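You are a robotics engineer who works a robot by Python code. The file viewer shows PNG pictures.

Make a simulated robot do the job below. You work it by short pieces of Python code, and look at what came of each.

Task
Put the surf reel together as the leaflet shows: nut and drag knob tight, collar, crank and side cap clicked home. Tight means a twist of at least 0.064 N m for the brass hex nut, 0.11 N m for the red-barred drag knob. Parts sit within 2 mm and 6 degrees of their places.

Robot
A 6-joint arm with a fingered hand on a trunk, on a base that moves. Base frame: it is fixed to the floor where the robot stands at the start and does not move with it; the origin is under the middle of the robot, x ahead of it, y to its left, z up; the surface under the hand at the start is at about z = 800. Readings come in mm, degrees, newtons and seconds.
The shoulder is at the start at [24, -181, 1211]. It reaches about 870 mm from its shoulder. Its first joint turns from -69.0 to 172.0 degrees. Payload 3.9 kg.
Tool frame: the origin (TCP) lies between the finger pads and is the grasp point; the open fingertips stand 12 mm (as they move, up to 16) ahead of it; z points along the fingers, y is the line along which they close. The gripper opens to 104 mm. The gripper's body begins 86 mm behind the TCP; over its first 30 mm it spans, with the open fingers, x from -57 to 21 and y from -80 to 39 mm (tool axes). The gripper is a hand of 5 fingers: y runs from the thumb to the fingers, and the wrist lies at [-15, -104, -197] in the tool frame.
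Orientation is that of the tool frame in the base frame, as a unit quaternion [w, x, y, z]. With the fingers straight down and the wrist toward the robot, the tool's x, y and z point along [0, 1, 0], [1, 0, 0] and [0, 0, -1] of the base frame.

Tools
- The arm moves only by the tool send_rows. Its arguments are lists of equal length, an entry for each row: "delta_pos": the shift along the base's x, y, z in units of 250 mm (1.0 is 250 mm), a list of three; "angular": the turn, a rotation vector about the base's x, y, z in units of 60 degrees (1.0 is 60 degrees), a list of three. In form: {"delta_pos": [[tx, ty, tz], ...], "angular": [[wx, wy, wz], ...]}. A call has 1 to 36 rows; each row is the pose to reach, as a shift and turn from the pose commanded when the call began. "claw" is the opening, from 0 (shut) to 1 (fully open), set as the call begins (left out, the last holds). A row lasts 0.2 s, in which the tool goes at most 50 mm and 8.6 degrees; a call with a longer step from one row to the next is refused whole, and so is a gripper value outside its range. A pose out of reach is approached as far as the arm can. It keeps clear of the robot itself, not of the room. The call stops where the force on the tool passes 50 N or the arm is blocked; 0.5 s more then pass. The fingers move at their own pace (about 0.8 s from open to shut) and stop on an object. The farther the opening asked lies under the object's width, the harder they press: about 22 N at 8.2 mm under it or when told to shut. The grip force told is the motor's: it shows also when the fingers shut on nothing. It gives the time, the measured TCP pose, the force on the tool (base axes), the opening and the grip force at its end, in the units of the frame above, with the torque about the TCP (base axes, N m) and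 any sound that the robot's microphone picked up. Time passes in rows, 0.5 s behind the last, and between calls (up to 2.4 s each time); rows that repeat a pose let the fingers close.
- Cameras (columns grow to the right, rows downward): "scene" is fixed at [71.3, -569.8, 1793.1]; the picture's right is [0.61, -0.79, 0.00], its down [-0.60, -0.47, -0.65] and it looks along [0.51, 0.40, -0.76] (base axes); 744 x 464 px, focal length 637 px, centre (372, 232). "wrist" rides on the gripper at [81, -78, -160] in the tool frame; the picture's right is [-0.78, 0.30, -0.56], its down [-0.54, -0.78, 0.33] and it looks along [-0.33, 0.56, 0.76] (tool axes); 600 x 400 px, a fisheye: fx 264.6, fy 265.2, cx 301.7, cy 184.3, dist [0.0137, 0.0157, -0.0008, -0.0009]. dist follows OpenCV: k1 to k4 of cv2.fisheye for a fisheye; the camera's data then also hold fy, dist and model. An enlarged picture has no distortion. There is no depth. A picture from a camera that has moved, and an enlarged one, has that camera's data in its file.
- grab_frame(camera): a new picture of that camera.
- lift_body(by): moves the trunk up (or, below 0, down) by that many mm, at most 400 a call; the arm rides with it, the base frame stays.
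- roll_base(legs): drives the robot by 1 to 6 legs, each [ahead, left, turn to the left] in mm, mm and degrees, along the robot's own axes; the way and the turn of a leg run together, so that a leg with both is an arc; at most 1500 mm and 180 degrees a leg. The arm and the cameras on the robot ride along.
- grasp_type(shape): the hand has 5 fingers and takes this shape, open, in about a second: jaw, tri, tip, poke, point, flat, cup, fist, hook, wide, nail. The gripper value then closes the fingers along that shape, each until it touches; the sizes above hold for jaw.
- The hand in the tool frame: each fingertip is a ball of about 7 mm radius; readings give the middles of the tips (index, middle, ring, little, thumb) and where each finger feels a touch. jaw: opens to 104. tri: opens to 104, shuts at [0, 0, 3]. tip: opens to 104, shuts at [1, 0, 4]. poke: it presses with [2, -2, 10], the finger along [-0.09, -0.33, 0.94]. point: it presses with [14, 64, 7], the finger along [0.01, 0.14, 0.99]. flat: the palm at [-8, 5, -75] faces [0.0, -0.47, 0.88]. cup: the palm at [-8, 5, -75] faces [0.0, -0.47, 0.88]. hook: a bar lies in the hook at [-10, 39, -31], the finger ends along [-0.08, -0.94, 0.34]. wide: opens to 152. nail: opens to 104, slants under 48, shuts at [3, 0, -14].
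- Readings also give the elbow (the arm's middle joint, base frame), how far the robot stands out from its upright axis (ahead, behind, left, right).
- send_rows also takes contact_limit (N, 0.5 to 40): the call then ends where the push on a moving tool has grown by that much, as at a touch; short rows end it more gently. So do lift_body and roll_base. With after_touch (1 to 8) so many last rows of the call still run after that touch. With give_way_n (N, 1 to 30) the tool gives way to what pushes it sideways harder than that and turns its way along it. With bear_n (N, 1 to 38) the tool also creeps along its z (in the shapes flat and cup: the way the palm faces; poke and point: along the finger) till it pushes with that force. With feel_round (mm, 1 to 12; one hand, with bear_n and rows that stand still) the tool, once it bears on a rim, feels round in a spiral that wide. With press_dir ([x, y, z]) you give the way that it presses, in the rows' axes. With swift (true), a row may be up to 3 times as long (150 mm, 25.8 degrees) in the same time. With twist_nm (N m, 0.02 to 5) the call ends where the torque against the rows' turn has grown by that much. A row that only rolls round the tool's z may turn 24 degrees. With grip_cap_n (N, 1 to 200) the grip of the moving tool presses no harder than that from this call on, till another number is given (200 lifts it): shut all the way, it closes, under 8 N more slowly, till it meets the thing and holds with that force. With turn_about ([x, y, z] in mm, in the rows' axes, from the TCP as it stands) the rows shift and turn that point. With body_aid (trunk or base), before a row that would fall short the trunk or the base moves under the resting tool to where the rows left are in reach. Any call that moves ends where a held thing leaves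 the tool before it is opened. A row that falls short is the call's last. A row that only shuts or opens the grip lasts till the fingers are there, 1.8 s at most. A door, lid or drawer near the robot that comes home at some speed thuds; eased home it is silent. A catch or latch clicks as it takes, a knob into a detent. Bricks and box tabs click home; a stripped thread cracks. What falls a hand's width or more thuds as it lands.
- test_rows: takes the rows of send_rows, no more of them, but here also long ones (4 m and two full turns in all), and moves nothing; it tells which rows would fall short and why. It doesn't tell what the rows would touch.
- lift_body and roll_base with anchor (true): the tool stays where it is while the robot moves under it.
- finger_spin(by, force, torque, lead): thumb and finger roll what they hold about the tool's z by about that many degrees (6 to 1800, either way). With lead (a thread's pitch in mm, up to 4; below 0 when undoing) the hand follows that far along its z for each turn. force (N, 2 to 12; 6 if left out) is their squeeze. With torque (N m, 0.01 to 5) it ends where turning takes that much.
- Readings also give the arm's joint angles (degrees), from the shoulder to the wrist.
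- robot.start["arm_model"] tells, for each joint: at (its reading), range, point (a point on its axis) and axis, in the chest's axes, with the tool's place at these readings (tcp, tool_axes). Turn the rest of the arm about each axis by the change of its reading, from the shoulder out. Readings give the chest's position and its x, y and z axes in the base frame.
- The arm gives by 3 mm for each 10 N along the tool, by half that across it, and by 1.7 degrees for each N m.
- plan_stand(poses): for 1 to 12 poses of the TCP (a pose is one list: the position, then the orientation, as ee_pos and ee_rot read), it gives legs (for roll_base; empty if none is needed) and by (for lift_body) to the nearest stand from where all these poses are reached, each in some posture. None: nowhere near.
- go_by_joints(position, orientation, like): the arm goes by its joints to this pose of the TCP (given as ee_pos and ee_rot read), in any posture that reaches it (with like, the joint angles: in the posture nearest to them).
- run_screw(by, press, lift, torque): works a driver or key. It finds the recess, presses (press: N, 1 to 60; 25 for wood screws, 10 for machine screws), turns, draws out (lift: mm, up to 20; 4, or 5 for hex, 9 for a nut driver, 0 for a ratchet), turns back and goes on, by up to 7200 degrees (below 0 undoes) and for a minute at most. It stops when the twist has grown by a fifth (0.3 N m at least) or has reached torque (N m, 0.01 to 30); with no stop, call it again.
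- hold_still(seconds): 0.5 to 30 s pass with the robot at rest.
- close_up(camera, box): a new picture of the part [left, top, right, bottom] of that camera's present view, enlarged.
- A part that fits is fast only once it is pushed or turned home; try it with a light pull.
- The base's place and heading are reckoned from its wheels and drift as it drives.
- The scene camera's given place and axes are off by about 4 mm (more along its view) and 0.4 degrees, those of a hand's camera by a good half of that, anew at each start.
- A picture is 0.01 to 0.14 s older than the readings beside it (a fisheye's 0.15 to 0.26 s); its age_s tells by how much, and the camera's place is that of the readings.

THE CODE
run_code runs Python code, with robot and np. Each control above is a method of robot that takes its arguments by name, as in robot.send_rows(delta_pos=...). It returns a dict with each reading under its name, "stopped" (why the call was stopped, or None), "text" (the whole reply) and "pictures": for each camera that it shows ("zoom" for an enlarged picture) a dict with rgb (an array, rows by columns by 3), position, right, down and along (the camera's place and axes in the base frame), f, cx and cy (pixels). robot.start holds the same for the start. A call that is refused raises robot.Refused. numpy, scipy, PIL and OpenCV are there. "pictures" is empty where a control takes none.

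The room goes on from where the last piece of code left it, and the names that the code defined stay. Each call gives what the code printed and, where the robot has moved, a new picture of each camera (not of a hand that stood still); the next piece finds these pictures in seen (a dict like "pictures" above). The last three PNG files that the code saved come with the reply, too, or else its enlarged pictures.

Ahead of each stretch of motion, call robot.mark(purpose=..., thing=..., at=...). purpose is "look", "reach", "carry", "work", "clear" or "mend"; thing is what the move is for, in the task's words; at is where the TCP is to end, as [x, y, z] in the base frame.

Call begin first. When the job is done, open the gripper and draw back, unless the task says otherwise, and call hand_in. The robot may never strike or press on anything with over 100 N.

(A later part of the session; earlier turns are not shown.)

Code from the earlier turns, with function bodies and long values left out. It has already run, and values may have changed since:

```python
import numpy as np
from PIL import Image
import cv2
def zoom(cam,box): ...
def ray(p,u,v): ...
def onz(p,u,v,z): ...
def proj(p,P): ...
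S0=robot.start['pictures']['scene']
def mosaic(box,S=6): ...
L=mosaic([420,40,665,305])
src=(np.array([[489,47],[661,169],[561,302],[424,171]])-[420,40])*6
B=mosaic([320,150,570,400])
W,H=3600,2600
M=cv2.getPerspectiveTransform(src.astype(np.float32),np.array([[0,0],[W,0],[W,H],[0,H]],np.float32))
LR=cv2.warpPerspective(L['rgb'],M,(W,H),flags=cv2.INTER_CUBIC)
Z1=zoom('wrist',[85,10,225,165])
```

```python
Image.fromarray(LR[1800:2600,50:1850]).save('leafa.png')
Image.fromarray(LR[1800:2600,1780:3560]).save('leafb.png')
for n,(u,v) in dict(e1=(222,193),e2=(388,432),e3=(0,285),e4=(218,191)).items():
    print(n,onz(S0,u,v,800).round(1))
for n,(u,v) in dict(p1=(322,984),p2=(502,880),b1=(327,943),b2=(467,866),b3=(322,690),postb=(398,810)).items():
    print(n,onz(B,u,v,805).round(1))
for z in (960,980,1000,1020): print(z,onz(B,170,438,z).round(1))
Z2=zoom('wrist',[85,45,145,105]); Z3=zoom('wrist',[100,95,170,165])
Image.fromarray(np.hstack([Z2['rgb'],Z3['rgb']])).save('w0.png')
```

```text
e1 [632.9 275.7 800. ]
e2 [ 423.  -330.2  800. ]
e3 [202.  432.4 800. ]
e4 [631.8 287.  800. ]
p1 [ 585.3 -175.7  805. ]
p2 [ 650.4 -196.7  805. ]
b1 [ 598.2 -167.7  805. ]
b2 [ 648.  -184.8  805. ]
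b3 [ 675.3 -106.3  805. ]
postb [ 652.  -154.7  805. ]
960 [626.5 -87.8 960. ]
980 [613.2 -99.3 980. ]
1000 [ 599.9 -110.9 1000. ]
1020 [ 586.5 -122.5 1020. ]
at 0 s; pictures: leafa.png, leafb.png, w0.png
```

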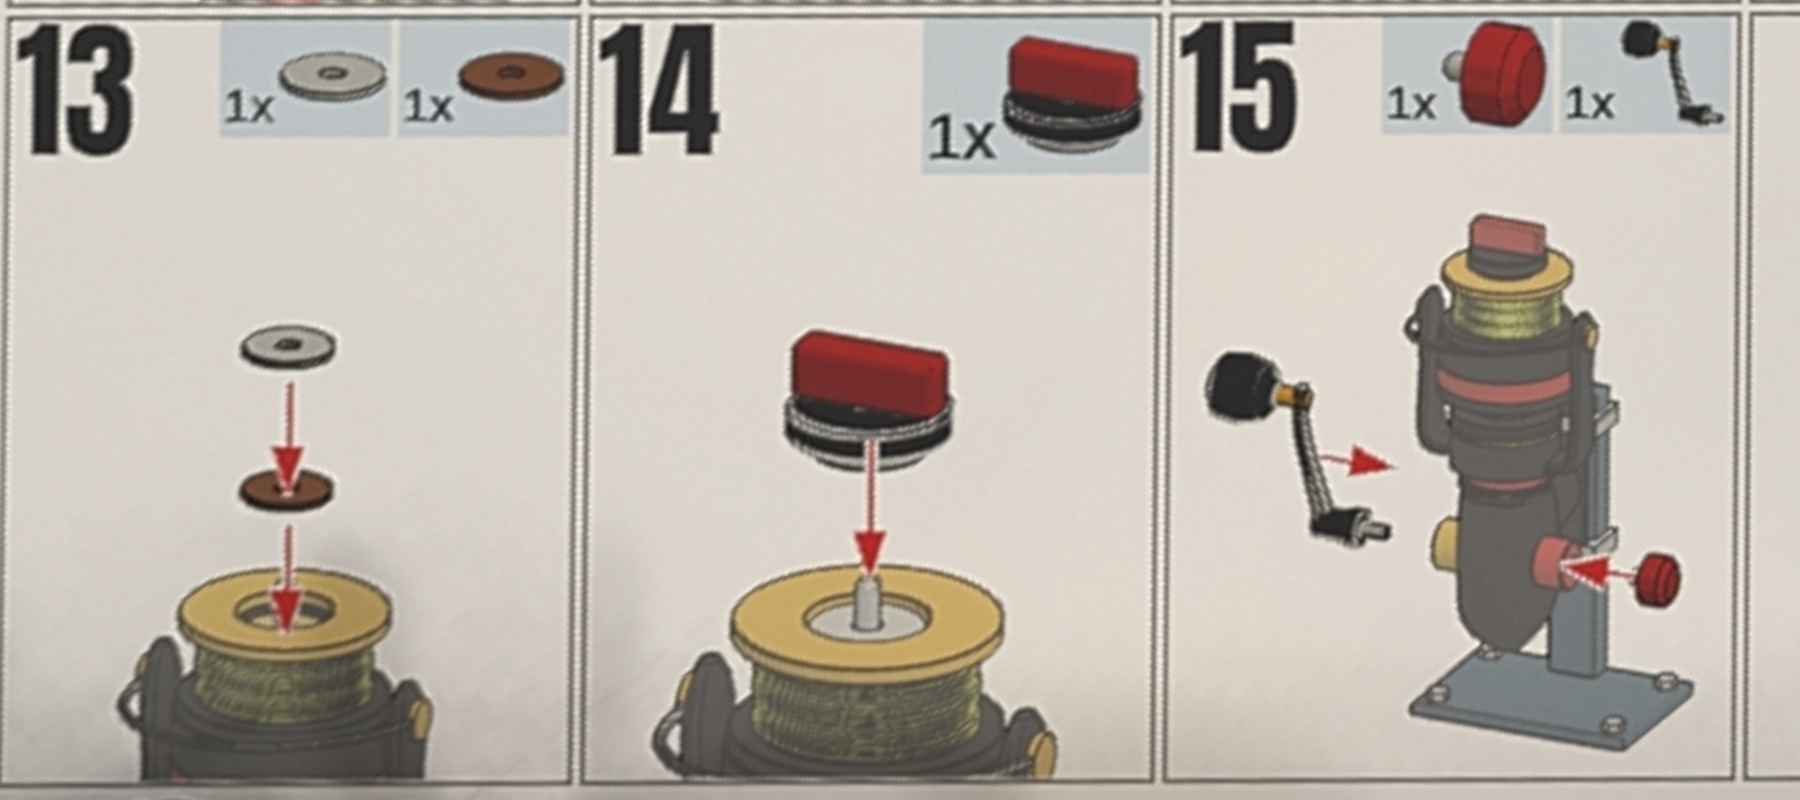

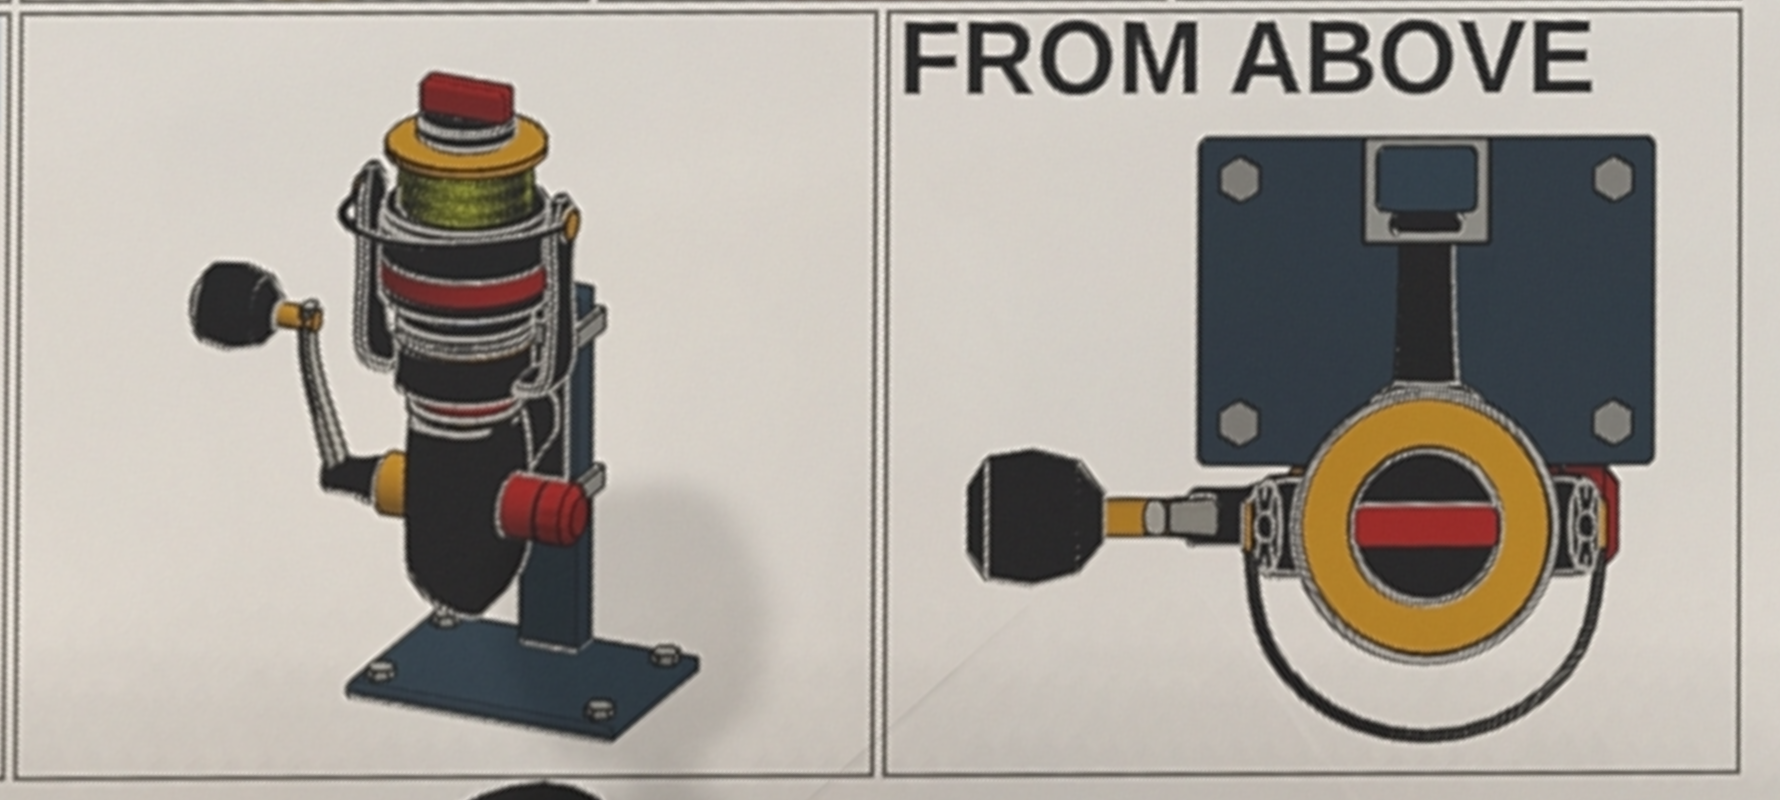

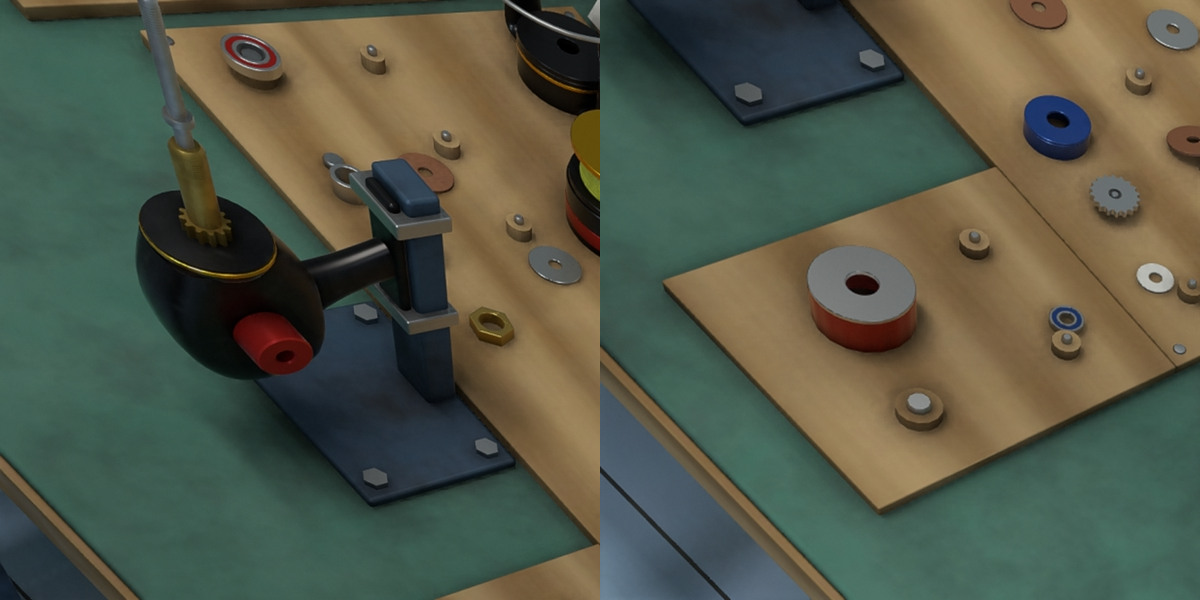

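```python
from scipy.spatial.transform import Rotation as Rot
from scipy.optimize import least_squares
AM=robot.start['arm_model']
AT=np.array(AM['at']);RG=np.array(AM['range']);PT=np.array(AM['point']);AX=np.array(AM['axis'])
T0=np.array(AM['tcp']);R0=np.array(AM['tool_axes']).T
JI=[0,1,3,4,5,6]
def rodr(a,t):
    a=a/np.linalg.norm(a);K=np.array([[0,-a[2],a[1]],[a[2],0,-a[0]],[-a[1],a[0],0]])
    return np.eye(3)+np.sin(t)*K+(1-np.cos(t))*K@K
def fk(q,full=False):
    R=np.eye(3);t=np.zeros(3);pts=[];axs=[]
    for i in JI:
        pts.append(R@PT[i]+t);axs.append(R@AX[i])
        Ri=rodr(AX[i],np.radians(q[i]-AT[i])); ti=PT[i]-Ri@PT[i]
        t=R@ti+t;R=R@Ri
    if full: return R@T0+t,R@R0,np.array(pts),np.array(axs)
    return R@T0+t,R@R0
def ik(p,R,q0,it=40):
    q=np.array(q0,float)
    for _ in range(it):
        pp,RR,pts,axs=fk(q,True)
        e=np.r_[p-pp,200*Rot.from_matrix(R@RR.T).as_rotvec()]
        if np.linalg.norm(e)<0.05:break
        J=np.vstack([np.cross(axs,pp-pts).T,200*axs.T])
        dq=np.linalg.solve(J.T@J+25*np.eye(6),J.T@e)
        dq*=min(1,0.4/np.abs(dq).max())
        q[JI]+=np.degrees(dq)
    return q,np.linalg.norm(e)
def margin(q): return min(min(q[i]-RG[i,0],RG[i,1]-q[i]) for i in JI)
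def Rz(d): return Rot.from_euler('z',d,degrees=True).as_matrix()
def Rx(d): return Rot.from_euler('x',d,degrees=True).as_matrix()
def Ry(d): return Rot.from_euler('y',d,degrees=True).as_matrix()
RD=np.array([[0,1,0],[1,0,0],[0,0,-1.]]).T
TA=-19.1; RT=Rz(TA)
CH0=np.array(robot.start['chest position']);CR0=np.array(robot.start['chest axes']).T
def chest(stand):
    X,Y,h,dz=stand
    return np.array([X,Y,dz])+Rz(h)@CH0, Rz(h)@CR0
def ikT(stand,p,R,q0=None):
    c,C=chest(stand)
    if q0 is None:q0=[30,40,0,80,60,-40,0]
    q,e=ik(C.T@(np.array(p,float)-c),C.T@R,q0)
    _,_,pts,_=fk(q,True)
    return q,e,(C@pts.T).T+c
pts={}
for n,(u,v,z) in dict(bear=(207,358,820),sleeve=(310,495,818),clutch=(360,575,820),collar=(453,1205,832),rotor=(587,200,832),nut=(478,664,812),blue=(698,913,820),gear=(776,1018,818),white=(834,1147,807),bb=(708,1226,810),spool=(674,354,860),w1=(399,455,807),w2=(563,547,807),w3=(712,605,807),w4=(675,741,807),w5=(859,733,807),w6=(889,910,811),knob=(987,1045,830),hub=(958,595,838),cknob=(1086,625,870),cap=(1216,897,828)).items():
    pts[n]=RT.T@onz(B,u,v,z); print(n,pts[n].round())
for stand in [(200,160,0,0),(200,160,0,-80),(200,160,15,-50),(200,160,-15,-50)]:
    print(stand)
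    for n,p in list((k,pts[k]) for k in ['bear','collar','rotor','white','cap'])+[('top',(596,77,1080)),('low',(596,77,950))]:
        q,e,P=ikT(stand,p,RD); print(' ',n,q.round(),round(e,1),'elbow',P[2].round())
```

```text
bear [713. 253. 820.]
sleeve [709. 183. 818.]
clutch [703. 144. 820.]
collar [591. -72. 832.]
rotor [860. 235. 832.]
nut [718.  97. 812.]
blue [716. -24. 820.]
gear [713. -66. 818.]
white [ 705. -106.  807.]
bb [ 657. -108.  810.]
spool [824. 139. 860.]
w1 [750. 190. 807.]
w2 [773. 126. 807.]
w3 [800.  78. 807.]
w4 [756.  40. 807.]
w5 [807.  10. 807.]
w6 [770. -51. 811.]
knob [ 754. -113.  830.]
hub [851.  20. 838.]
cknob [857. -29. 870.]
cap [ 848. -110.  828.]
(200, 160, 0, 0)
  bear [ 16. -49.   0.  77. -54. -58.  11.] 0.0 elbow [ 303.  228. 1005.]
  collar [ -3.   2.   0. 131.   1. -88.   1.] 0.0 elbow [221. -30. 879.]
  rotor [ 51. -30.   0.  37. -36. -56.  29.] 0.0 elbow [ 458.  144. 1043.]
  white [ 14.   8.   0. 106.   7. -79.   2.] 0.0 elbow [315. -67. 895.]
  cap [ 40.   5.   0.  70.   6. -70.  -2.] 0.0 elbow [447. -51. 966.]
  top [  39.  -53.    0.  128.  -59. -110.  -31.] 0.0 elbow [ 364.  244. 1068.]
  low [ 12. -57.   0. 129. -48. -87. -32.] 0.0 elbow [ 282.  255. 1036.]
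(200, 160, 0, -80)
  bear [ 20. -55.   0.  84. -57. -67.   5.] 0.0 elbow [308. 250. 959.]
  collar [   8.    2.    0.  139.    2. -106.    2.] 0.0 elbow [280. -33. 804.]
  rotor [ 54. -32.   0.  48. -34. -68.  23.] 0.0 elbow [459. 156. 977.]
  white [ 20.   9.   0. 114.   9. -93.   4.] 0.0 elbow [348. -75. 828.]
  cap [ 45.   6.   0.  77.   6. -82.  -1.] 0.0 elbow [465. -54. 905.]
  top [  57.  -45.    0.  122.  -58. -128.  -28.] 0.0 elbow [ 432.  211. 1017.]
  low [  27.  -57.    0.  129.  -56. -100.  -33.] 0.0 elbow [326. 256. 978.]
(200, 160, 15, -50)
  bear [ 20. -39.   0.  95. -48. -74.  12.] 0.0 elbow [317. 220. 924.]
  collar [-25.  46.   0. 147.  18. -81.  49.] 39.8 elbow [ 255. -260.  944.]
  rotor [ 45. -19.   0.  65. -29. -74.  23.] 0.0 elbow [466. 153. 947.]
  white [ -7.  48.   0. 123.  24. -73.  40.] 0.0 elbow [ 323. -248.  936.]
  cap [ 27.  29.   0.  91.  20. -79.  14.] 0.0 elbow [ 452. -128.  910.]
  top [  55.  -24.    0.  134.  -54. -139.  -26.] 0.0 elbow [ 482.  190. 1000.]
  low [  24.  -33.    0.  141.  -45. -113.  -20.] 0.0 elbow [348. 198. 913.]
(200, 160, -15, -50)
  bear [ 12. -65.   0.  70. -66. -53.   4.] 0.0 elbow [ 303.  255. 1028.]
  collar [ 13. -24.   0. 124. -13. -97. -24.] 0.0 elbow [289.  89. 869.]
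  rotor [ 66. -41.   0.  13. -38. -50.  34.] 5.7 elbow [ 459.  130. 1075.]
  white [ 27. -13.   0.  98.  -4. -86. -15.] 0.0 elbow [350.  11. 880.]
  cap [ 53. -12.   0.  55.  -3. -69.  -8.] 0.0 elbow [453. -26. 977.]
  top [  41.  -71.    0.  115.  -65. -103.  -34.] 0.0 elbow [ 345.  257. 1094.]
  low [  5. -91.   0. 119. -65. -65. -50.] 0.0 elbow [ 291.  291. 1169.]
at 0 s; pictures: none, as the robot has not moved
```

```python
import itertools,time
def best_ik(stand,p,R):
    best=None
    for q0 in ([30,30,0,80,40,-60,0],):
        q,e,P=ikT(stand,p,R,q0)
        m=margin(q) if e<1 else -50-e
        if best is None or m>best[0]:best=(m,q,P)
    return best
CAMT=RT.T@S0['position']
def segd(p,a,b):
    t=np.clip((p-a)@(b-a)/((b-a)@(b-a)),0,1);return np.linalg.norm(p-a-t*(b-a))
def occl(P,tgt):
    return min(min(segd(P[2]+(P[4]-P[2])*s,CAMT,tgt) for s in np.linspace(0,1,6)),min(segd(P[1]+(P[2]-P[1])*s,CAMT,tgt) for s in np.linspace(0,1,4)))
t=time.time();res=[]
key=[('bear',pts['bear']),('collar',pts['collar']),('rotor',pts['rotor']+[0,0,30]),('cap',pts['cap']),('top',np.array([596,77,1090.])),('low',np.array([596,77,950.]))]
for X,Y,h,dz in itertools.product([120,200],[80,170],[20,35,50],[0,70,135]):
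    st=(X,Y,h,dz);row=[]
    for yaw in (0,30):
        ms=[best_ik(st,p,Rz(yaw)@RD) for n,p in key]
        print(st,yaw,[round(m[0]) for m in ms],'occl',round(occl(best_ik(st,[596,77,1025],Rz(yaw)@RD)[2],np.array([596,77,1018.]))))
print(time.time()-t)
```

```text
(120, 80, 20, 0) 0 [-4, 16, -60, 43, -6, -6] occl 120
(120, 80, 20, 0) 30 [1, 14, -54, 46, -19, 4] occl 73
(120, 80, 20, 70) 0 [-1, 26, -80, 41, -6, -4] occl 120
(120, 80, 20, 70) 30 [3, 24, -83, 45, -9, 9] occl 73
(120, 80, 20, 135) 0 [2, 32, -110, 33, -6, -1] occl 120
(120, 80, 20, 135) 30 [5, 35, -105, -57, 3, 11] occl 73
(120, 80, 35, 0) 0 [11, -92, 24, 50, -23, 2] occl 110
(120, 80, 35, 0) 30 [17, -344, 30, 57, -20, 1] occl 41
(120, 80, 35, 70) 0 [12, 19, 24, 60, -12, 14] occl 115
(120, 80, 35, 70) 30 [18, -66, 29, 63, -8, 7] occl 51
(120, 80, 35, 135) 0 [14, 31, -67, 55, 1, 20] occl 119
(120, 80, 35, 135) 30 [18, 32, -62, 48, 1, 15] occl 59
(120, 80, 50, 0) 0 [29, -382, 37, -211, -74, -81] occl 64
(120, 80, 50, 0) 30 [35, -501, 43, -181, -138, -208] occl 112
(120, 80, 50, 70) 0 [28, -130, 41, 38, -94, 1] occl 41
(120, 80, 50, 70) 30 [36, -171, 48, 35, -181, -172] occl 76
(120, 80, 50, 135) 0 [28, 11, 39, 55, -84, 11] occl 67
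(120, 80, 50, 135) 30 [34, -51, 45, 57, -200, -77] occl 17
(120, 170, 20, 0) 0 [3, 15, 16, 51, -21, 4] occl 116
(120, 170, 20, 0) 30 [10, -240, 21, 48, -16, 6] occl 53
(120, 170, 20, 70) 0 [6, 25, 17, 49, -10, 16] occl 120
(120, 170, 20, 70) 30 [11, 27, 21, 29, -5, 12] occl 63
(120, 170, 20, 135) 0 [8, 37, -77, 21, 3, 19] occl 120
(120, 170, 20, 135) 30 [13, 38, -72, -80, 6, 19] occl 72
(120, 170, 35, 0) 0 [20, -363, 33, 62, -68, -69] occl 92
(120, 170, 35, 0) 30 [30, -375, 40, 64, -115, -156] occl 55
(120, 170, 35, 70) 0 [21, -137, 32, 66, -80, 3] occl 68
(120, 170, 35, 70) 30 [29, -104, 38, 55, -138, -131] occl 75
(120, 170, 35, 135) 0 [21, 20, 31, 50, -74, 13] occl 93
(120, 170, 35, 135) 30 [28, -51, 37, 26, -161, 13] occl 73
(120, 170, 50, 0) 0 [26, -468, 35, -432, -132, -218] occl 150
(120, 170, 50, 0) 30 [31, -519, 45, -117, -175, -399] occl 21
(120, 170, 50, 70) 0 [38, -294, 46, 12, -173, -198] occl 119
(120, 170, 50, 70) 30 [41, -242, 55, 31, -275, -482] occl 22
(120, 170, 50, 135) 0 [37, -73, 49, 47, -199, -129] occl 73
(120, 170, 50, 135) 30 [46, -76, 55, 42, -393, -324] occl 32
(200, 80, 20, 0) 0 [-14, 4, 3, 39, -24, -31] occl 120
(200, 80, 20, 0) 30 [-9, 2, 8, 42, -23, -11] occl 73
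(200, 80, 20, 70) 0 [-9, 15, 5, 43, -30, -25] occl 120
(200, 80, 20, 70) 30 [-5, 13, 9, 50, -10, -7] occl 73
(200, 80, 20, 135) 0 [-5, 27, 7, 40, -31, -17] occl 120
(200, 80, 20, 135) 30 [-2, 24, 11, 47, -11, -3] occl 73
(200, 80, 35, 0) 0 [0, -74, 19, 40, -20, -5] occl 120
(200, 80, 35, 0) 30 [7, -175, 25, 43, -41, -8] occl 61
(200, 80, 35, 70) 0 [3, 11, 19, 50, -5, -3] occl 120
(200, 80, 35, 70) 30 [9, -69, 25, 53, -25, -3] occl 67
(200, 80, 35, 135) 0 [6, 24, 20, 60, -5, 1] occl 120
(200, 80, 35, 135) 30 [11, 20, 25, 64, -9, 5] occl 73
(200, 80, 50, 0) 0 [18, -123, 27, -453, -61, -11] occl 89
(200, 80, 50, 0) 30 [27, -285, 34, -409, -74, -129] occl 74
(200, 80, 50, 70) 0 [19, -60, 37, -211, -29, -5] occl 102
(200, 80, 50, 70) 30 [27, -170, 45, -127, -106, -77] occl 38
(200, 80, 50, 135) 0 [19, 7, 35, 31, -12, 4] occl 106
(200, 80, 50, 135) 30 [26, -5, 42, 27, -115, 0] occl 16
(200, 170, 20, 0) 0 [-7, -128, 11, 46, -26, -1] occl 120
(200, 170, 20, 0) 30 [1, -282, 17, 49, -14, -8] occl 46
(200, 170, 20, 70) 0 [-3, 16, 12, 56, -12, 4] occl 120
(200, 170, 20, 70) 30 [4, -69, 18, 56, -16, -2] occl 63
(200, 170, 20, 135) 0 [1, 27, 13, 51, -1, 7] occl 120
(200, 170, 20, 135) 30 [6, 28, 18, 57, -9, 7] occl 73
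(200, 170, 35, 0) 0 [10, -306, 29, -170, -50, -18] occl 57
(200, 170, 35, 0) 30 [20, -443, 33, -123, -94, -189] occl 111
(200, 170, 35, 70) 0 [12, -128, 28, 46, -23, -6] occl 40
(200, 170, 35, 70) 30 [21, -210, 36, 45, -136, -97] occl 54
(200, 170, 35, 135) 0 [14, 8, 28, 57, -19, 3] occl 108
(200, 170, 35, 135) 30 [21, -51, 34, 59, -181, 3] occl 82
(200, 170, 50, 0) 0 [23, -271, 26, -589, -82, -165] occl 88
(200, 170, 50, 0) 30 [19, -521, 38, -428, -236, -416] occl 24
(200, 170, 50, 70) 0 [30, -132, 37, -93, -118, -107] occl 129
(200, 170, 50, 70) 30 [29, -156, 47, -108, -348, -361] occl 100
(200, 170, 50, 135) 0 [29, -13, 46, 16, -166, -53] occl 48
(200, 170, 50, 135) 30 [38, -33, 55, 23, -430, -121] occl 114
2.0892550945281982
at 0 s; pictures: none, as the robot has not moved
```

```python
def best_ik(stand,p,R,seeds=([30,30,0,80,40,-60,0],[20,20,0,120,0,-90,0],[30,70,0,110,70,-100,20])):
    best=None
    for q0 in seeds:
        q,e,P=ikT(stand,p,R,q0)
        m=margin(q) if e<1 else -50-e
        if best is None or m>best[0]:best=(m,q,P)
        if m>0:break
    return best
res=[];t=time.time()
for X,Y,h,dz in itertools.product([60,90,120,150,180],[60,100,140,180],[10,20,28,36,44],[60,100,135]):
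    st=(X,Y,h,dz)
    for yaw in (0,15):
        R=Rz(yaw)@RD
        ms=[best_ik(st,p,R)[0] for p in ([596,77,1085],[596,77,1030],[596,77,950],pts['rotor']+[0,0,0],pts['rotor']+[0,0,30],pts['bear'],pts['collar'],pts['cap'])]
        res.append((min(ms),st,yaw,np.round(ms)))
res.sort(key=lambda r:-r[0])
for r in res[:25]:print(r)
print(time.time()-t)
```

```text
(np.float64(1.3490153582562527), (180, 140, 20, 135), 15, array([ 1.,  5., 10., 14., 14.,  2., 28., 50.]))
(np.float64(1.173132416823691), (150, 60, 36, 135), 15, array([ 1.,  7., 15.,  3., 24., 12., 27., 60.]))
(np.float64(0.8221905815229889), (180, 180, 20, 135), 0, array([ 1.,  4., 13., 16., 15.,  4., 30., 51.]))
(np.float64(0.5680306023461696), (180, 100, 28, 135), 15, array([ 1.,  4., 10., 18., 18.,  6., 26., 56.]))
(np.float64(0.5102638743324519), (150, 140, 28, 135), 0, array([ 1.,  7., 15., 15., 21., 10., 31., 55.]))
(np.float64(0.16793203946889435), (150, 100, 28, 100), 0, array([ 0.,  5.,  7., 16., 17.,  5., 23., 53.]))
(np.float64(-0.03449746205862425), (180, 60, 36, 135), 15, array([-0.,  3., 10., 23., 22., 10., 25., 61.]))
(np.float64(-0.7362004010751093), (180, 140, 28, 135), 0, array([-1.,  3., 12., 19., 19.,  7., 28., 57.]))
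(np.float64(-0.8809388394512041), (120, 140, 36, 135), 0, array([-1.,  4., 14., 11., 30., 19., 24., 53.]))
(np.float64(-0.9246523823357649), (150, 100, 36, 135), 0, array([-1.,  6., 14., 24., 25., 13., 28., 61.]))
(np.float64(-1.1769664797790824), (150, 140, 28, 135), 15, array([-1.,  3., 12., 23., 23., 12., 31., 56.]))
(np.float64(-1.2944336359183808), (150, 60, 36, 100), 0, array([-1.,  7.,  9., 22., 22.,  9., 21., 60.]))
(np.float64(-1.4870378781766362), (180, 100, 36, 135), 0, array([-1.,  2., 11., 24., 23., 10., 24., 63.]))
(np.float64(-1.617340177451723), (180, 60, 44, 135), 0, array([-2.,  2., 11., 28., 28., 15., 21., 55.]))
(np.float64(-2.0850280962361616), (180, 60, 36, 100), 0, array([-2., -2.,  1., 20., 20.,  6., 18., 60.]))
(np.float64(-2.2425890192105484), (180, 60, 36, 135), 0, array([-2., -1.,  3., 21., 20.,  8., 25., 58.]))
(np.float64(-2.376736590616048), (150, 180, 28, 135), 0, array([-2.,  2., 12., 24., 24., 13., 27., 55.]))
(np.float64(-3.0787334976595417), (150, 60, 44, 135), 0, array([-3.,  5., 14., 28., 30., 18., 24., 63.]))
(np.float64(-3.078999800262949), (150, 100, 36, 135), 15, array([-3.,  1., 11., 27., 27., 16., 24., 65.]))
(np.float64(-3.1824053041187312), (180, 180, 20, 135), 15, array([-3.,  1., 10., 18., 17.,  6., 30., 54.]))
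(np.float64(-3.6402405432114833), (180, 100, 28, 100), 0, array([-4., -4., -0., 16., 15.,  2., 20., 55.]))
(np.float64(-3.7199912813807146), (120, 100, 44, 135), 0, array([-4.,  2., 13., 23., 35., 23., 18., 62.]))
(np.float64(-3.8934329618583448), (180, 100, 28, 135), 0, array([-4., -3.,  2., 17., 16.,  4., 27., 52.]))
(np.float64(-3.917644911753168), (180, 140, 20, 100), 0, array([-4., -4., -0., 12., 11., -2., 22., 49.]))
(np.float64(-4.029635063067207), (180, 140, 20, 135), 0, array([-4., -3.,  2., 13., 12.,  1., 29., 47.]))
42.6900155544281
at 0 s; pictures: none, as the robot has not moved
```

```python
def m2(q,e):
    if e>1: return -50-e
    return min(margin(q),(q[3]-12)*0.5, abs(abs(q[1])-90)*0.7)
def bik(stand,p,R):
    q,e,P=ikT(stand,p,R,[25,25,0,100,20,-80,0]); return m2(q,e),q,P
res=[];t=time.time()
for X,Y,h,dz in itertools.product([40,80,120,160,200],[20,70,120,170],[20,30,40,50,60],[135]):
    st=(X,Y,h,dz)
    far=[max(bik(st,p,Rz(y)@RD)[0] for y in (0,25)) for p in (pts['rotor'],pts['bear'],pts['spool'],pts['cap'],pts['hub'],pts['collar'])]
    for yaw in (-30,-15,0,15,30,45):
        R=Rz(yaw)@RD
        ms=[bik(st,p,R)[0] for p in ([596,77,1085],[596,77,1030],[596,77,950])]
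        res.append((min(ms[0]+3,ms[1],ms[2],min(far[1:])),st,yaw,np.round(ms),np.round(far)))
res.sort(key=lambda r:-r[0])
for r in res[:25]:print(round(r[0],1),*r[1:])
print(time.time()-t)
```

```text
11.5 (80, 20, 40, 135) 45 [10. 14. 23.] [-119.   17.   13.   16.   12.   36.]
9.2 (80, 20, 40, 135) 30 [ 6. 15. 24.] [-119.   17.   13.   16.   12.   36.]
8.6 (120, 20, 40, 135) -15 [ 6.  9. 11.] [-89.  17.  23.  25.  23.  31.]
8.1 (80, 70, 40, 135) 15 [ 5. 11. 21.] [-100.   23.   18.   16.   15.   35.]
8.1 (120, 20, 30, 135) 30 [ 5. 10. 12.] [-116.    9.   15.   19.   15.   32.]
7.9 (120, 20, 40, 135) 0 [ 5. 13. 14.] [-89.  17.  23.  25.  23.  31.]
7.9 (120, 70, 30, 135) 45 [ 5. 10. 19.] [-93.  12.  20.  20.  18.  33.]
7.9 (120, 70, 30, 135) 0 [ 7.  8. 10.] [-93.  12.  20.  20.  18.  33.]
7.5 (120, 120, 20, 135) 15 [ 5. 12. 14.] [-104.    8.   15.   10.   10.   36.]
7.3 (80, 70, 40, 135) 30 [ 4.  9. 19.] [-100.   23.   18.   16.   15.   35.]
7.3 (160, 20, 40, 135) 15 [ 4.  8. 11.] [ 2. 14. 29. 31. 30. 27.]
7.0 (120, 70, 30, 135) 15 [ 4. 14. 16.] [-93.  12.  20.  20.  18.  33.]
7.0 (80, 20, 40, 135) 0 [ 4. 14. 22.] [-119.   17.   13.   16.   12.   36.]
6.7 (80, 20, 40, 135) 15 [ 4. 15. 26.] [-119.   17.   13.   16.   12.   36.]
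6.6 (80, 20, 40, 135) -15 [ 4. 12. 18.] [-119.   17.   13.   16.   12.   36.]
6.5 (80, 20, 50, 135) 15 [ 4.  9. 19.] [-95.  24.  21.  22.  20.  30.]
6.2 (80, 120, 40, 135) 0 [ 3.  9. 19.] [-83.  28.  22.  14.  16.  27.]
6.2 (120, 20, 40, 135) 45 [ 3.  8. 17.] [-89.  17.  23.  25.  23.  31.]
6.2 (120, 20, 40, 135) -30 [3. 8. 9.] [-89.  17.  23.  25.  23.  31.]
6.1 (120, 120, 30, 135) -15 [ 3. 13. 16.] [-77.  16.  23.  19.  19.  33.]
6.1 (120, 120, 30, 135) -30 [ 3. 11. 13.] [-77.  16.  23.  19.  19.  33.]
6.0 (160, 120, 30, 135) -15 [5. 6. 9.] [11. 13. 30. 27. 27. 29.]
5.8 (160, 170, 20, 135) 0 [ 3.  8. 14.] [ 4.  9. 27. 20. 22. 32.]
5.6 (160, 70, 40, 135) -15 [ 3.  9. 11.] [14. 18. 32. 31. 31. 27.]
5.6 (120, 170, 20, 135) -30 [ 7.  7. 10.] [-90.  12.  19.   6.  12.  37.]
15.446350336074829
at 0 s; pictures: none, as the robot has not moved
```

```python
def show(r,keys=('stopped','time','ee_pos','ee_rot','force','torque','gripper_width','grasp_force')):
    print(r['text'])
robot.mark(purpose='reach',thing='red-sealed bearing',at=[595,-454,1440])
r=robot.lift_body(by=135); print(r['text'])
CH1=np.array(r['chest position']);CR1=np.array(r['chest axes']).T
CH0_,CR0_=CH0,CR0
CH0=CH1-[0,0,135];CR0=CR1
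res=[]
for X,Y,h in itertools.product([120,135,150,165,180],[50,80,110,140],[24,28,32,36,40]):
    st=(X,Y,h,135)
    far=[max(bik(st,p,Rz(y)@RD)[0] for y in (0,15)) for p in (pts['rotor'],pts['bear'],pts['spool'],pts['cap'],pts['hub'],pts['collar'])]
    for yaw in (0,15):
        R=Rz(yaw)@RD
        ms=[bik(st,p,R)[0] for p in ([596,77,1085],[596,77,1030],[596,77,950])]
        res.append((min(ms[0]+3,ms[1],ms[2],min(far)),st,yaw,np.round(ms),np.round(far)))
res.sort(key=lambda r:-r[0])
for x in res[:15]:print(round(x[0],1),*x[1:])
```

```text
time: 2.1
ee_pos: [298.1, -583.1, 1442.2]
ee_rot: [-0.001, 0.707, 0.707, 0.001]
force: [-0.3, -0.2, -0.1]
torque: [-0.01, 0.04, -0.03]
gripper_width: 103.6
grasp_force: 0.1
shape: jaw
fingertips: [[6.0, 58.1, 2.9], [-10.6, 59.3, 3.7], [-28.3, 59.4, -0.3], [-43.1, 56.9, -19.4], [-0.3, -59.1, 1.8]]
joint angles: [42.3, 105.1, 0.0, 90.2, 105.1, -95.2, 0.2]
elbow: [-26.6, -499.8, 1432.5]
trunk travel left (down, up): [-451.0, 6.0]
robot x, y, heading: [-0.9, 0.3, -0.1]
stands out: [374.0, 284.0, 284.0, 645.0]
chest position: [-30.8, -5.5, 1348.0]
chest axes: [[1.0, 0.0, 0.0], [0.0, 1.0, 0.0048], [0.0, -0.0048, 1.0]]
6.0 (180, 110, 32, 135) 0 [ 3.  6. 11.] [11. 11. 30. 29. 29. 28.]
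5.7 (180, 80, 36, 135) 0 [4. 6. 9.] [11. 12. 30. 31. 30. 27.]
5.5 (165, 110, 32, 135) 0 [ 3.  8. 14.] [ 5. 12. 28. 27. 27. 29.]
5.2 (180, 140, 24, 135) 0 [4. 5. 8.] [ 6.  7. 25. 25. 25. 30.]
5.2 (165, 140, 28, 135) 0 [ 2.  7. 16.] [ 6. 11. 28. 24. 25. 31.]
5.0 (180, 140, 28, 135) 0 [ 2.  5. 14.] [12. 10. 30. 27. 28. 29.]
4.9 (180, 110, 28, 135) 15 [ 2.  5. 13.] [ 6.  7. 26. 27. 27. 29.]
4.7 (165, 80, 36, 135) 0 [ 5.  9. 12.] [ 5. 13. 28. 29. 28. 28.]
4.6 (180, 80, 32, 135) 15 [ 3.  6. 11.] [ 5.  8. 27. 29. 28. 28.]
4.1 (180, 80, 40, 135) 0 [ 1.  5. 14.] [15. 15. 32. 32. 32. 23.]
4.1 (180, 50, 40, 135) 0 [3. 4. 7.] [10. 13. 30. 32. 31. 26.]
4.1 (180, 50, 40, 135) 15 [ 1.  5. 13.] [10. 13. 30. 32. 31. 26.]
3.6 (165, 80, 36, 135) 15 [ 1.  5. 14.] [ 5. 13. 28. 29. 28. 28.]
3.6 (180, 140, 24, 135) 15 [ 1.  5. 13.] [ 6.  7. 25. 25. 25. 30.]
3.5 (165, 80, 40, 135) 0 [ 0.  6. 15.] [11. 17. 31. 30. 30. 25.]
at 2 s; pictures: scene, wrist
```

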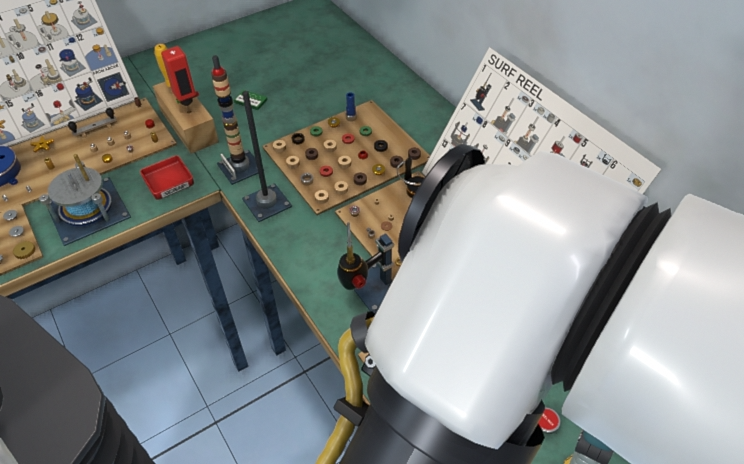

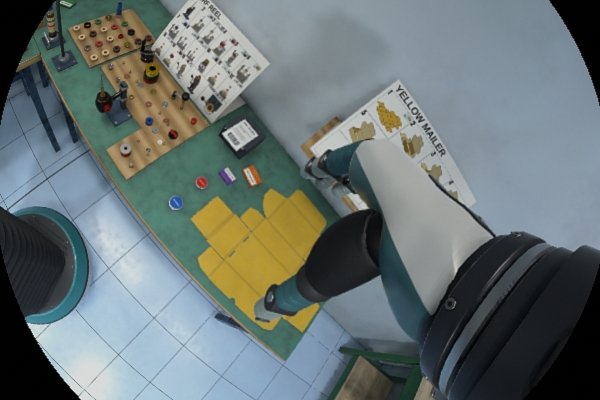

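```python
robot.mark(purpose='reach',thing='red-sealed bearing',at=[620,-460,1442])
r=robot.roll_base(legs=[[203,25,13]]); print(r['text'])
```

```text
time: 4.6
ee_pos: [622.5, -448.7, 1442.1]
ee_rot: [-0.002, 0.621, 0.784, 0.0]
force: [0.3, -0.2, 0.3]
torque: [0.0, 0.0, -0.01]
gripper_width: 103.6
grasp_force: 0.1
shape: jaw
fingertips: [[6.0, 58.1, 2.9], [-10.6, 59.3, 3.7], [-28.3, 59.4, -0.3], [-43.1, 56.9, -19.4], [-0.3, -59.1, 1.8]]
joint angles: [41.9, 105.6, 0.0, 90.1, 105.5, -94.9, 0.0]
elbow: [288.7, -444.9, 1435.6]
trunk travel left (down, up): [-451.0, 6.0]
robot x, y, heading: [197.5, 50.6, 13.3]
stands out: [374.0, 301.0, 284.0, 644.0]
chest position: [171.0, 36.4, 1347.5]
chest axes: [[0.973, 0.2306, -0.0007], [-0.2306, 0.973, 0.0043], [0.0017, -0.004, 1.0]]
at 5 s; pictures: scene, wrist
```

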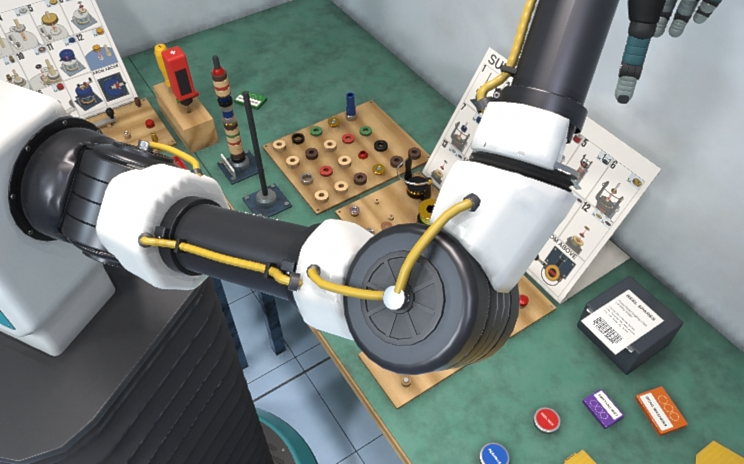

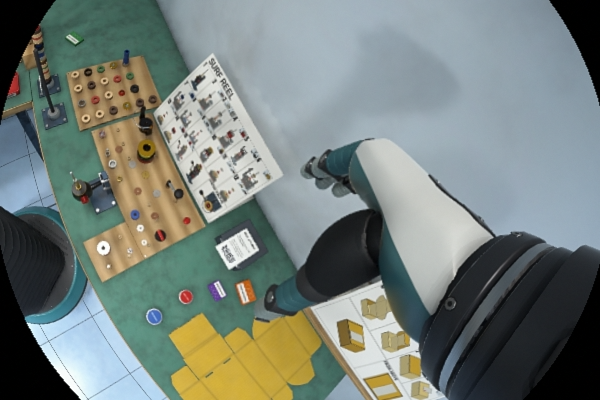

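```python
LAST=r
def wmosaic(center,half,scale):
    pass
W1a=zoom('wrist',[65,115,145,215]); W1b=zoom('wrist',[90,190,200,280]); W1c=zoom('wrist',[115,95,195,205])
Image.fromarray(np.hstack([W1a['rgb'],W1b['rgb'],W1c['rgb']])).save('w1.png')
for z in (W1a,W1b,W1c): print(z['rgb'].shape,z['f'],z['cx'],z['cy'],z['along'])
```

```text
(600, 600, 3) 1047.7 1300.3 407.7 [ 0.6178 -0.1962 -0.7615]
(600, 600, 3) 909.8 967.2 71.2 [ 0.6178 -0.1962 -0.7615]
(600, 600, 3) 1172.1 1064.2 490.8 [ 0.6178 -0.1962 -0.7615]
at 5 s; pictures: w1.png
```

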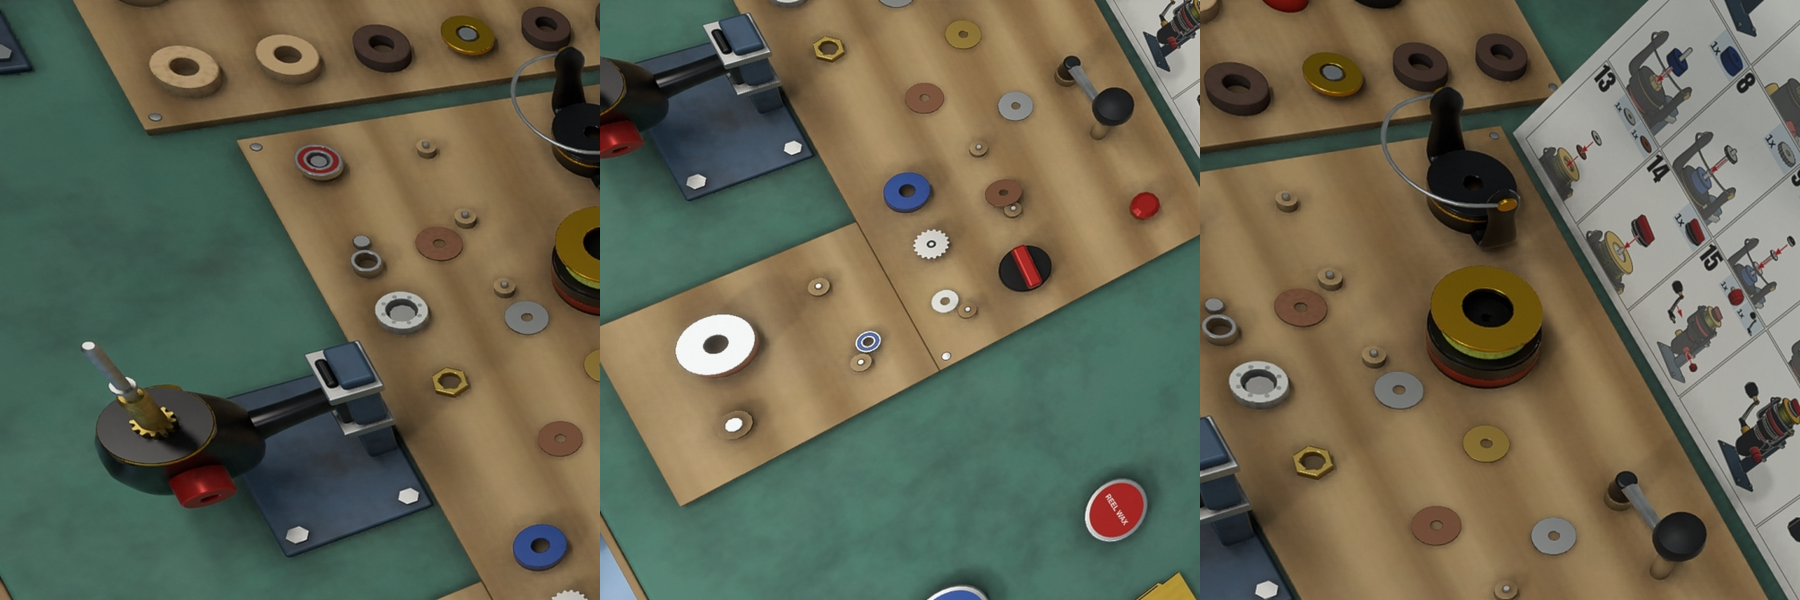

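```python
def tri(obs):
    A=np.zeros((3,3));b=np.zeros(3);rs=[]
    for p,u,v in obs:
        o,d=ray(p,u,v);M=np.eye(3)-np.outer(d,d);A+=M;b+=M@o;rs.append((o,M))
    X=np.linalg.solve(A,b)
    return X,[round(float(np.linalg.norm(M@(X-o))),2) for o,M in rs]
for n,ob in dict(shaft=[(B,170,438),(W1a,88,346)],bear=[(B,207,357),(W1a,318,160)],sleeve=[(B,310,494),(W1a,367,260)],pin=[(B,291,474),(W1a,362,242)],w1=[(B,399,455),(W1a,439,243)],w2=[(B,563,547),(W1a,527,317)],w4=[(B,675,741),(W1a,560,438)],nut=[(B,478,664),(W1a,450,380)],
   collar=[(B,453,1205),(W1b,116,344)],blue=[(B,698,913),(W1b,307,190)],gear=[(B,776,1018),(W1b,331,244)],white=[(B,834,1147),(W1b,345,301)],bb=[(B,708,1226),(W1b,268,341)],cap=[(B,1216,890),(W1b,545,204)],
   rotor=[(B,587,200),(W1c,273,183)],spool=[(B,674,354),(W1c,286,307)],hub=[(B,958,592),(W1c,426,480)]).items():
    X,e=tri(ob);print(n,X.round(1),(RT.T@X).round(1),e)
def Rq(q): return Rot.from_quat([q[1],q[2],q[3],q[0]]).as_matrix()
def qR(R):
    q=Rot.from_matrix(R).as_quat();return [float(q[3]),float(q[0]),float(q[1]),float(q[2])]
def ikB(p,R,q0=None,r=None):
    r=r or LAST
    c=np.array(r['chest position']);C=np.array(r['chest axes']).T
    q,e=ik(C.T@(np.array(p,float)-c),C.T@R,q0 if q0 is not None else [25,25,0,100,20,-80,0])
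    return q,e
tgt=np.array([700,-100,1100.]);Rt=RT@RD
print(ikB(tgt,Rt))
p0=np.array(LAST['ee_pos']);R0_=Rq(LAST['ee_rot'])
rv=Rot.from_matrix(Rt@R0_.T).as_rotvec(degrees=True)
s=np.linspace(0,1,15)[1:]
print(robot.test_rows(delta_pos=[list((tgt-p0)*k/250) for k in s],angular=[list(rv*k/60) for k in s])['text'])
```

```text
shaft [ 576.1 -128.8 1036. ] [ 586.5   66.8 1036. ] [2.6, 2.6]
bear [735.1  -8.2 851.1] [697.3 232.8 851.1] [3.1, 3.1]
sleeve [711.4 -69.7 846.4] [695.  166.9 846.4] [3.4, 3.4]
pin [718.9 -56.2 839.9] [697.7 182.1 839.9] [3.2, 3.2]
w1 [747.9 -78.3 838.9] [732.3 170.7 838.9] [3.78, 3.78]
w2 [ 749.2 -143.5  837.7] [754.9 109.6 837.7] [4.16, 4.16]
w4 [ 707.9 -215.   834.6] [739.2  28.5 834.6] [4.75, 4.75]
nut [ 691.5 -151.4  840.6] [702.9  83.2 840.6] [4.06, 4.06]
collar [ 525.2 -263.   850.3] [582.3 -76.7 850.3] [4.57, 4.57]
blue [ 653.6 -259.5  842.4] [702.5 -31.4 842.4] [4.69, 4.69]
gear [ 637.7 -297.5  840.4] [699.9 -72.5 840.4] [5.06, 5.06]
white [ 617.9 -331.5  828.5] [ 692.3 -111.   828.5] [5.3, 5.3]
bb [ 572.9 -317.9  831.1] [ 645.4 -112.9  831.1] [5.05, 5.05]
cap [ 748.2 -378.9  850.8] [ 831.  -113.3  850.8] [5.85, 5.85]
rotor [856.4 -76.7 870.8] [834.3 207.8 870.8] [3.22, 3.22]
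spool [ 797.8 -149.   892.4] [802.6 120.3 892.4] [4.37, 4.37]
hub [ 785.  -265.4  870.7] [828.6   6.1 870.7] [4.71, 4.71]
(array([  24.30272296,   -6.08918027,    0.        ,  119.36222026,
        -26.34272338, -108.79735886,   16.88239433]), np.float64(0.001495885399601485))
would fall short: row 1, 2, 3, 4, 5, 6, 7, 8, 9, 10, 11, 12, 13, 14 (row 1: the arm can't take that pose from this posture; short by 18.0 mm and 1.0 degrees; another posture of the arm reaches the last pose; with body_aid the robot looks for a place from which the rows are in reach)
fingertips at the last pose, as now bent (base frame): [[756.0, -112.0, 1099.0], [752.0, -129.0, 1098.0], [746.0, -145.0, 1102.0], [739.0, -158.0, 1121.0], [644.0, -80.0, 1100.0]]
at 5 s; pictures: scene, wrist
```

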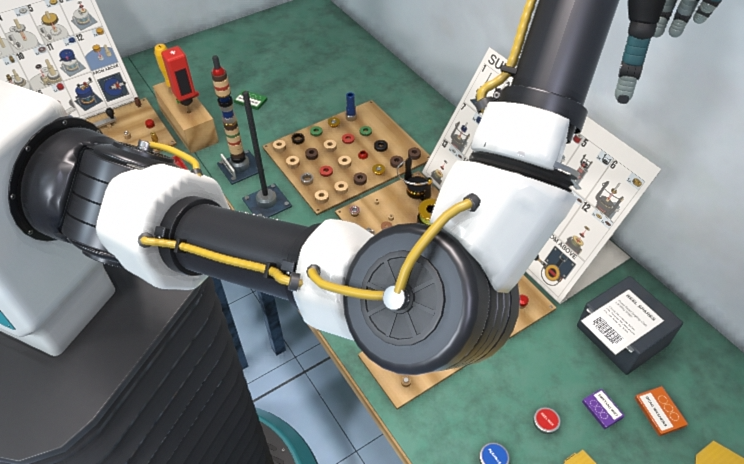

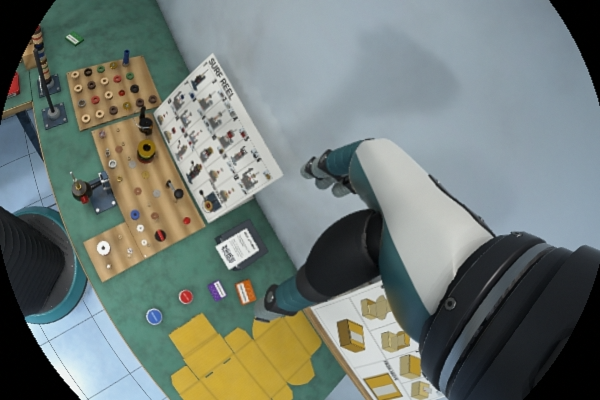

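```python
def fkB(q,r=None):
    r=r or LAST
    c=np.array(r['chest position']);C=np.array(r['chest axes']).T
    p,R,P,_=fk(q,True);return C@p+c,C@R,(C@P.T).T+c
tgt=RT@np.array([670,60,1110.])
q1,e=ikB(tgt,Rt);print(q1.round(),e)
q0=np.array(LAST['joint angles'])
for s in np.linspace(0,1,7):
    p,R,P=fkB(q0+(q1-q0)*s);print((RT.T@p).round(),(RT.T@R[:,2]).round(2),'elbow',(RT.T@P[2]).round())
robot.mark(purpose='reach',thing='red-sealed bearing',at=tgt.tolist())
r=robot.go_by_joints(position=tgt.tolist(),orientation=qR(Rt),like=q1.tolist());LAST=r;print(r['text'])
r=robot.grasp_type(shape='tip');LAST=r;print(r['text'])
```

```text
[  17.   11.    0.  134.   -9. -118.   25.] 0.016074469200359206
[ 732. -215. 1446.] [ 0. -0. -1.] elbow [ 417. -326. 1435.]
[ 777. -178. 1350.] [-0.07 -0.15 -0.99] elbow [ 476. -303. 1366.]
[ 799. -125. 1268.] [-0.07 -0.24 -0.97] elbow [ 512. -265. 1289.]
[ 797.  -66. 1203.] [-0.03 -0.27 -0.96] elbow [ 523. -214. 1211.]
[ 772.   -9. 1157.] [ 0.   -0.23 -0.97] elbow [ 508. -155. 1140.]
[ 728.   35. 1128.] [ 0.02 -0.13 -0.99] elbow [ 470.  -90. 1083.]
[ 670.   60. 1110.] [-0. -0. -1.] elbow [ 414.  -24. 1046.]
time: 8.8
ee_pos: [652.0, -162.4, 1111.0]
ee_rot: [0.0, 0.815, 0.579, -0.002]
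force: [0.7, 0.5, -0.7]
torque: [0.0, -0.01, -0.01]
gripper_width: 103.6
grasp_force: 0.1
shape: jaw
fingertips: [[6.0, 58.1, 2.9], [-10.6, 59.3, 3.7], [-28.3, 59.4, -0.3], [-43.1, 56.9, -19.4], [-0.3, -59.1, 1.8]]
joint angles: [-30.8, 124.3, 0.0, 142.9, 38.0, -61.1, 125.2]
elbow: [428.6, -360.8, 1496.0]
trunk travel left (down, up): [-451.0, 6.0]
robot x, y, heading: [197.3, 50.6, 13.3]
stands out: [457.0, 301.0, 284.0, 540.0]
chest position: [171.3, 37.2, 1348.2]
chest axes: [[0.9731, 0.2304, -0.0007], [-0.2304, 0.9731, 0.0033], [0.0014, -0.003, 1.0]]
time: 9.7
ee_pos: [651.9, -162.7, 1110.9]
ee_rot: [0.0, 0.816, 0.578, -0.002]
force: [0.0, -0.8, 0.6]
torque: [-0.01, 0.0, 0.03]
gripper_width: 103.3
grasp_force: 0.1
shape: tip
fingertips: [[-0.5, 58.8, 2.8], [-8.9, -3.9, -45.7], [-24.8, -7.0, -51.6], [-36.6, -9.5, -57.4], [-0.3, -59.1, 1.8]]
joint angles: [-30.8, 124.3, 0.0, 142.9, 38.0, -61.1, 125.2]
elbow: [428.6, -360.8, 1496.0]
trunk travel left (down, up): [-451.0, 6.0]
robot x, y, heading: [197.3, 50.6, 13.3]
stands out: [453.0, 301.0, 284.0, 540.0]
chest position: [171.2, 37.1, 1348.2]
chest axes: [[0.9731, 0.2304, -0.0006], [-0.2304, 0.9731, 0.0033], [0.0013, -0.0031, 1.0]]
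at 10 s; pictures: scene, wrist
```

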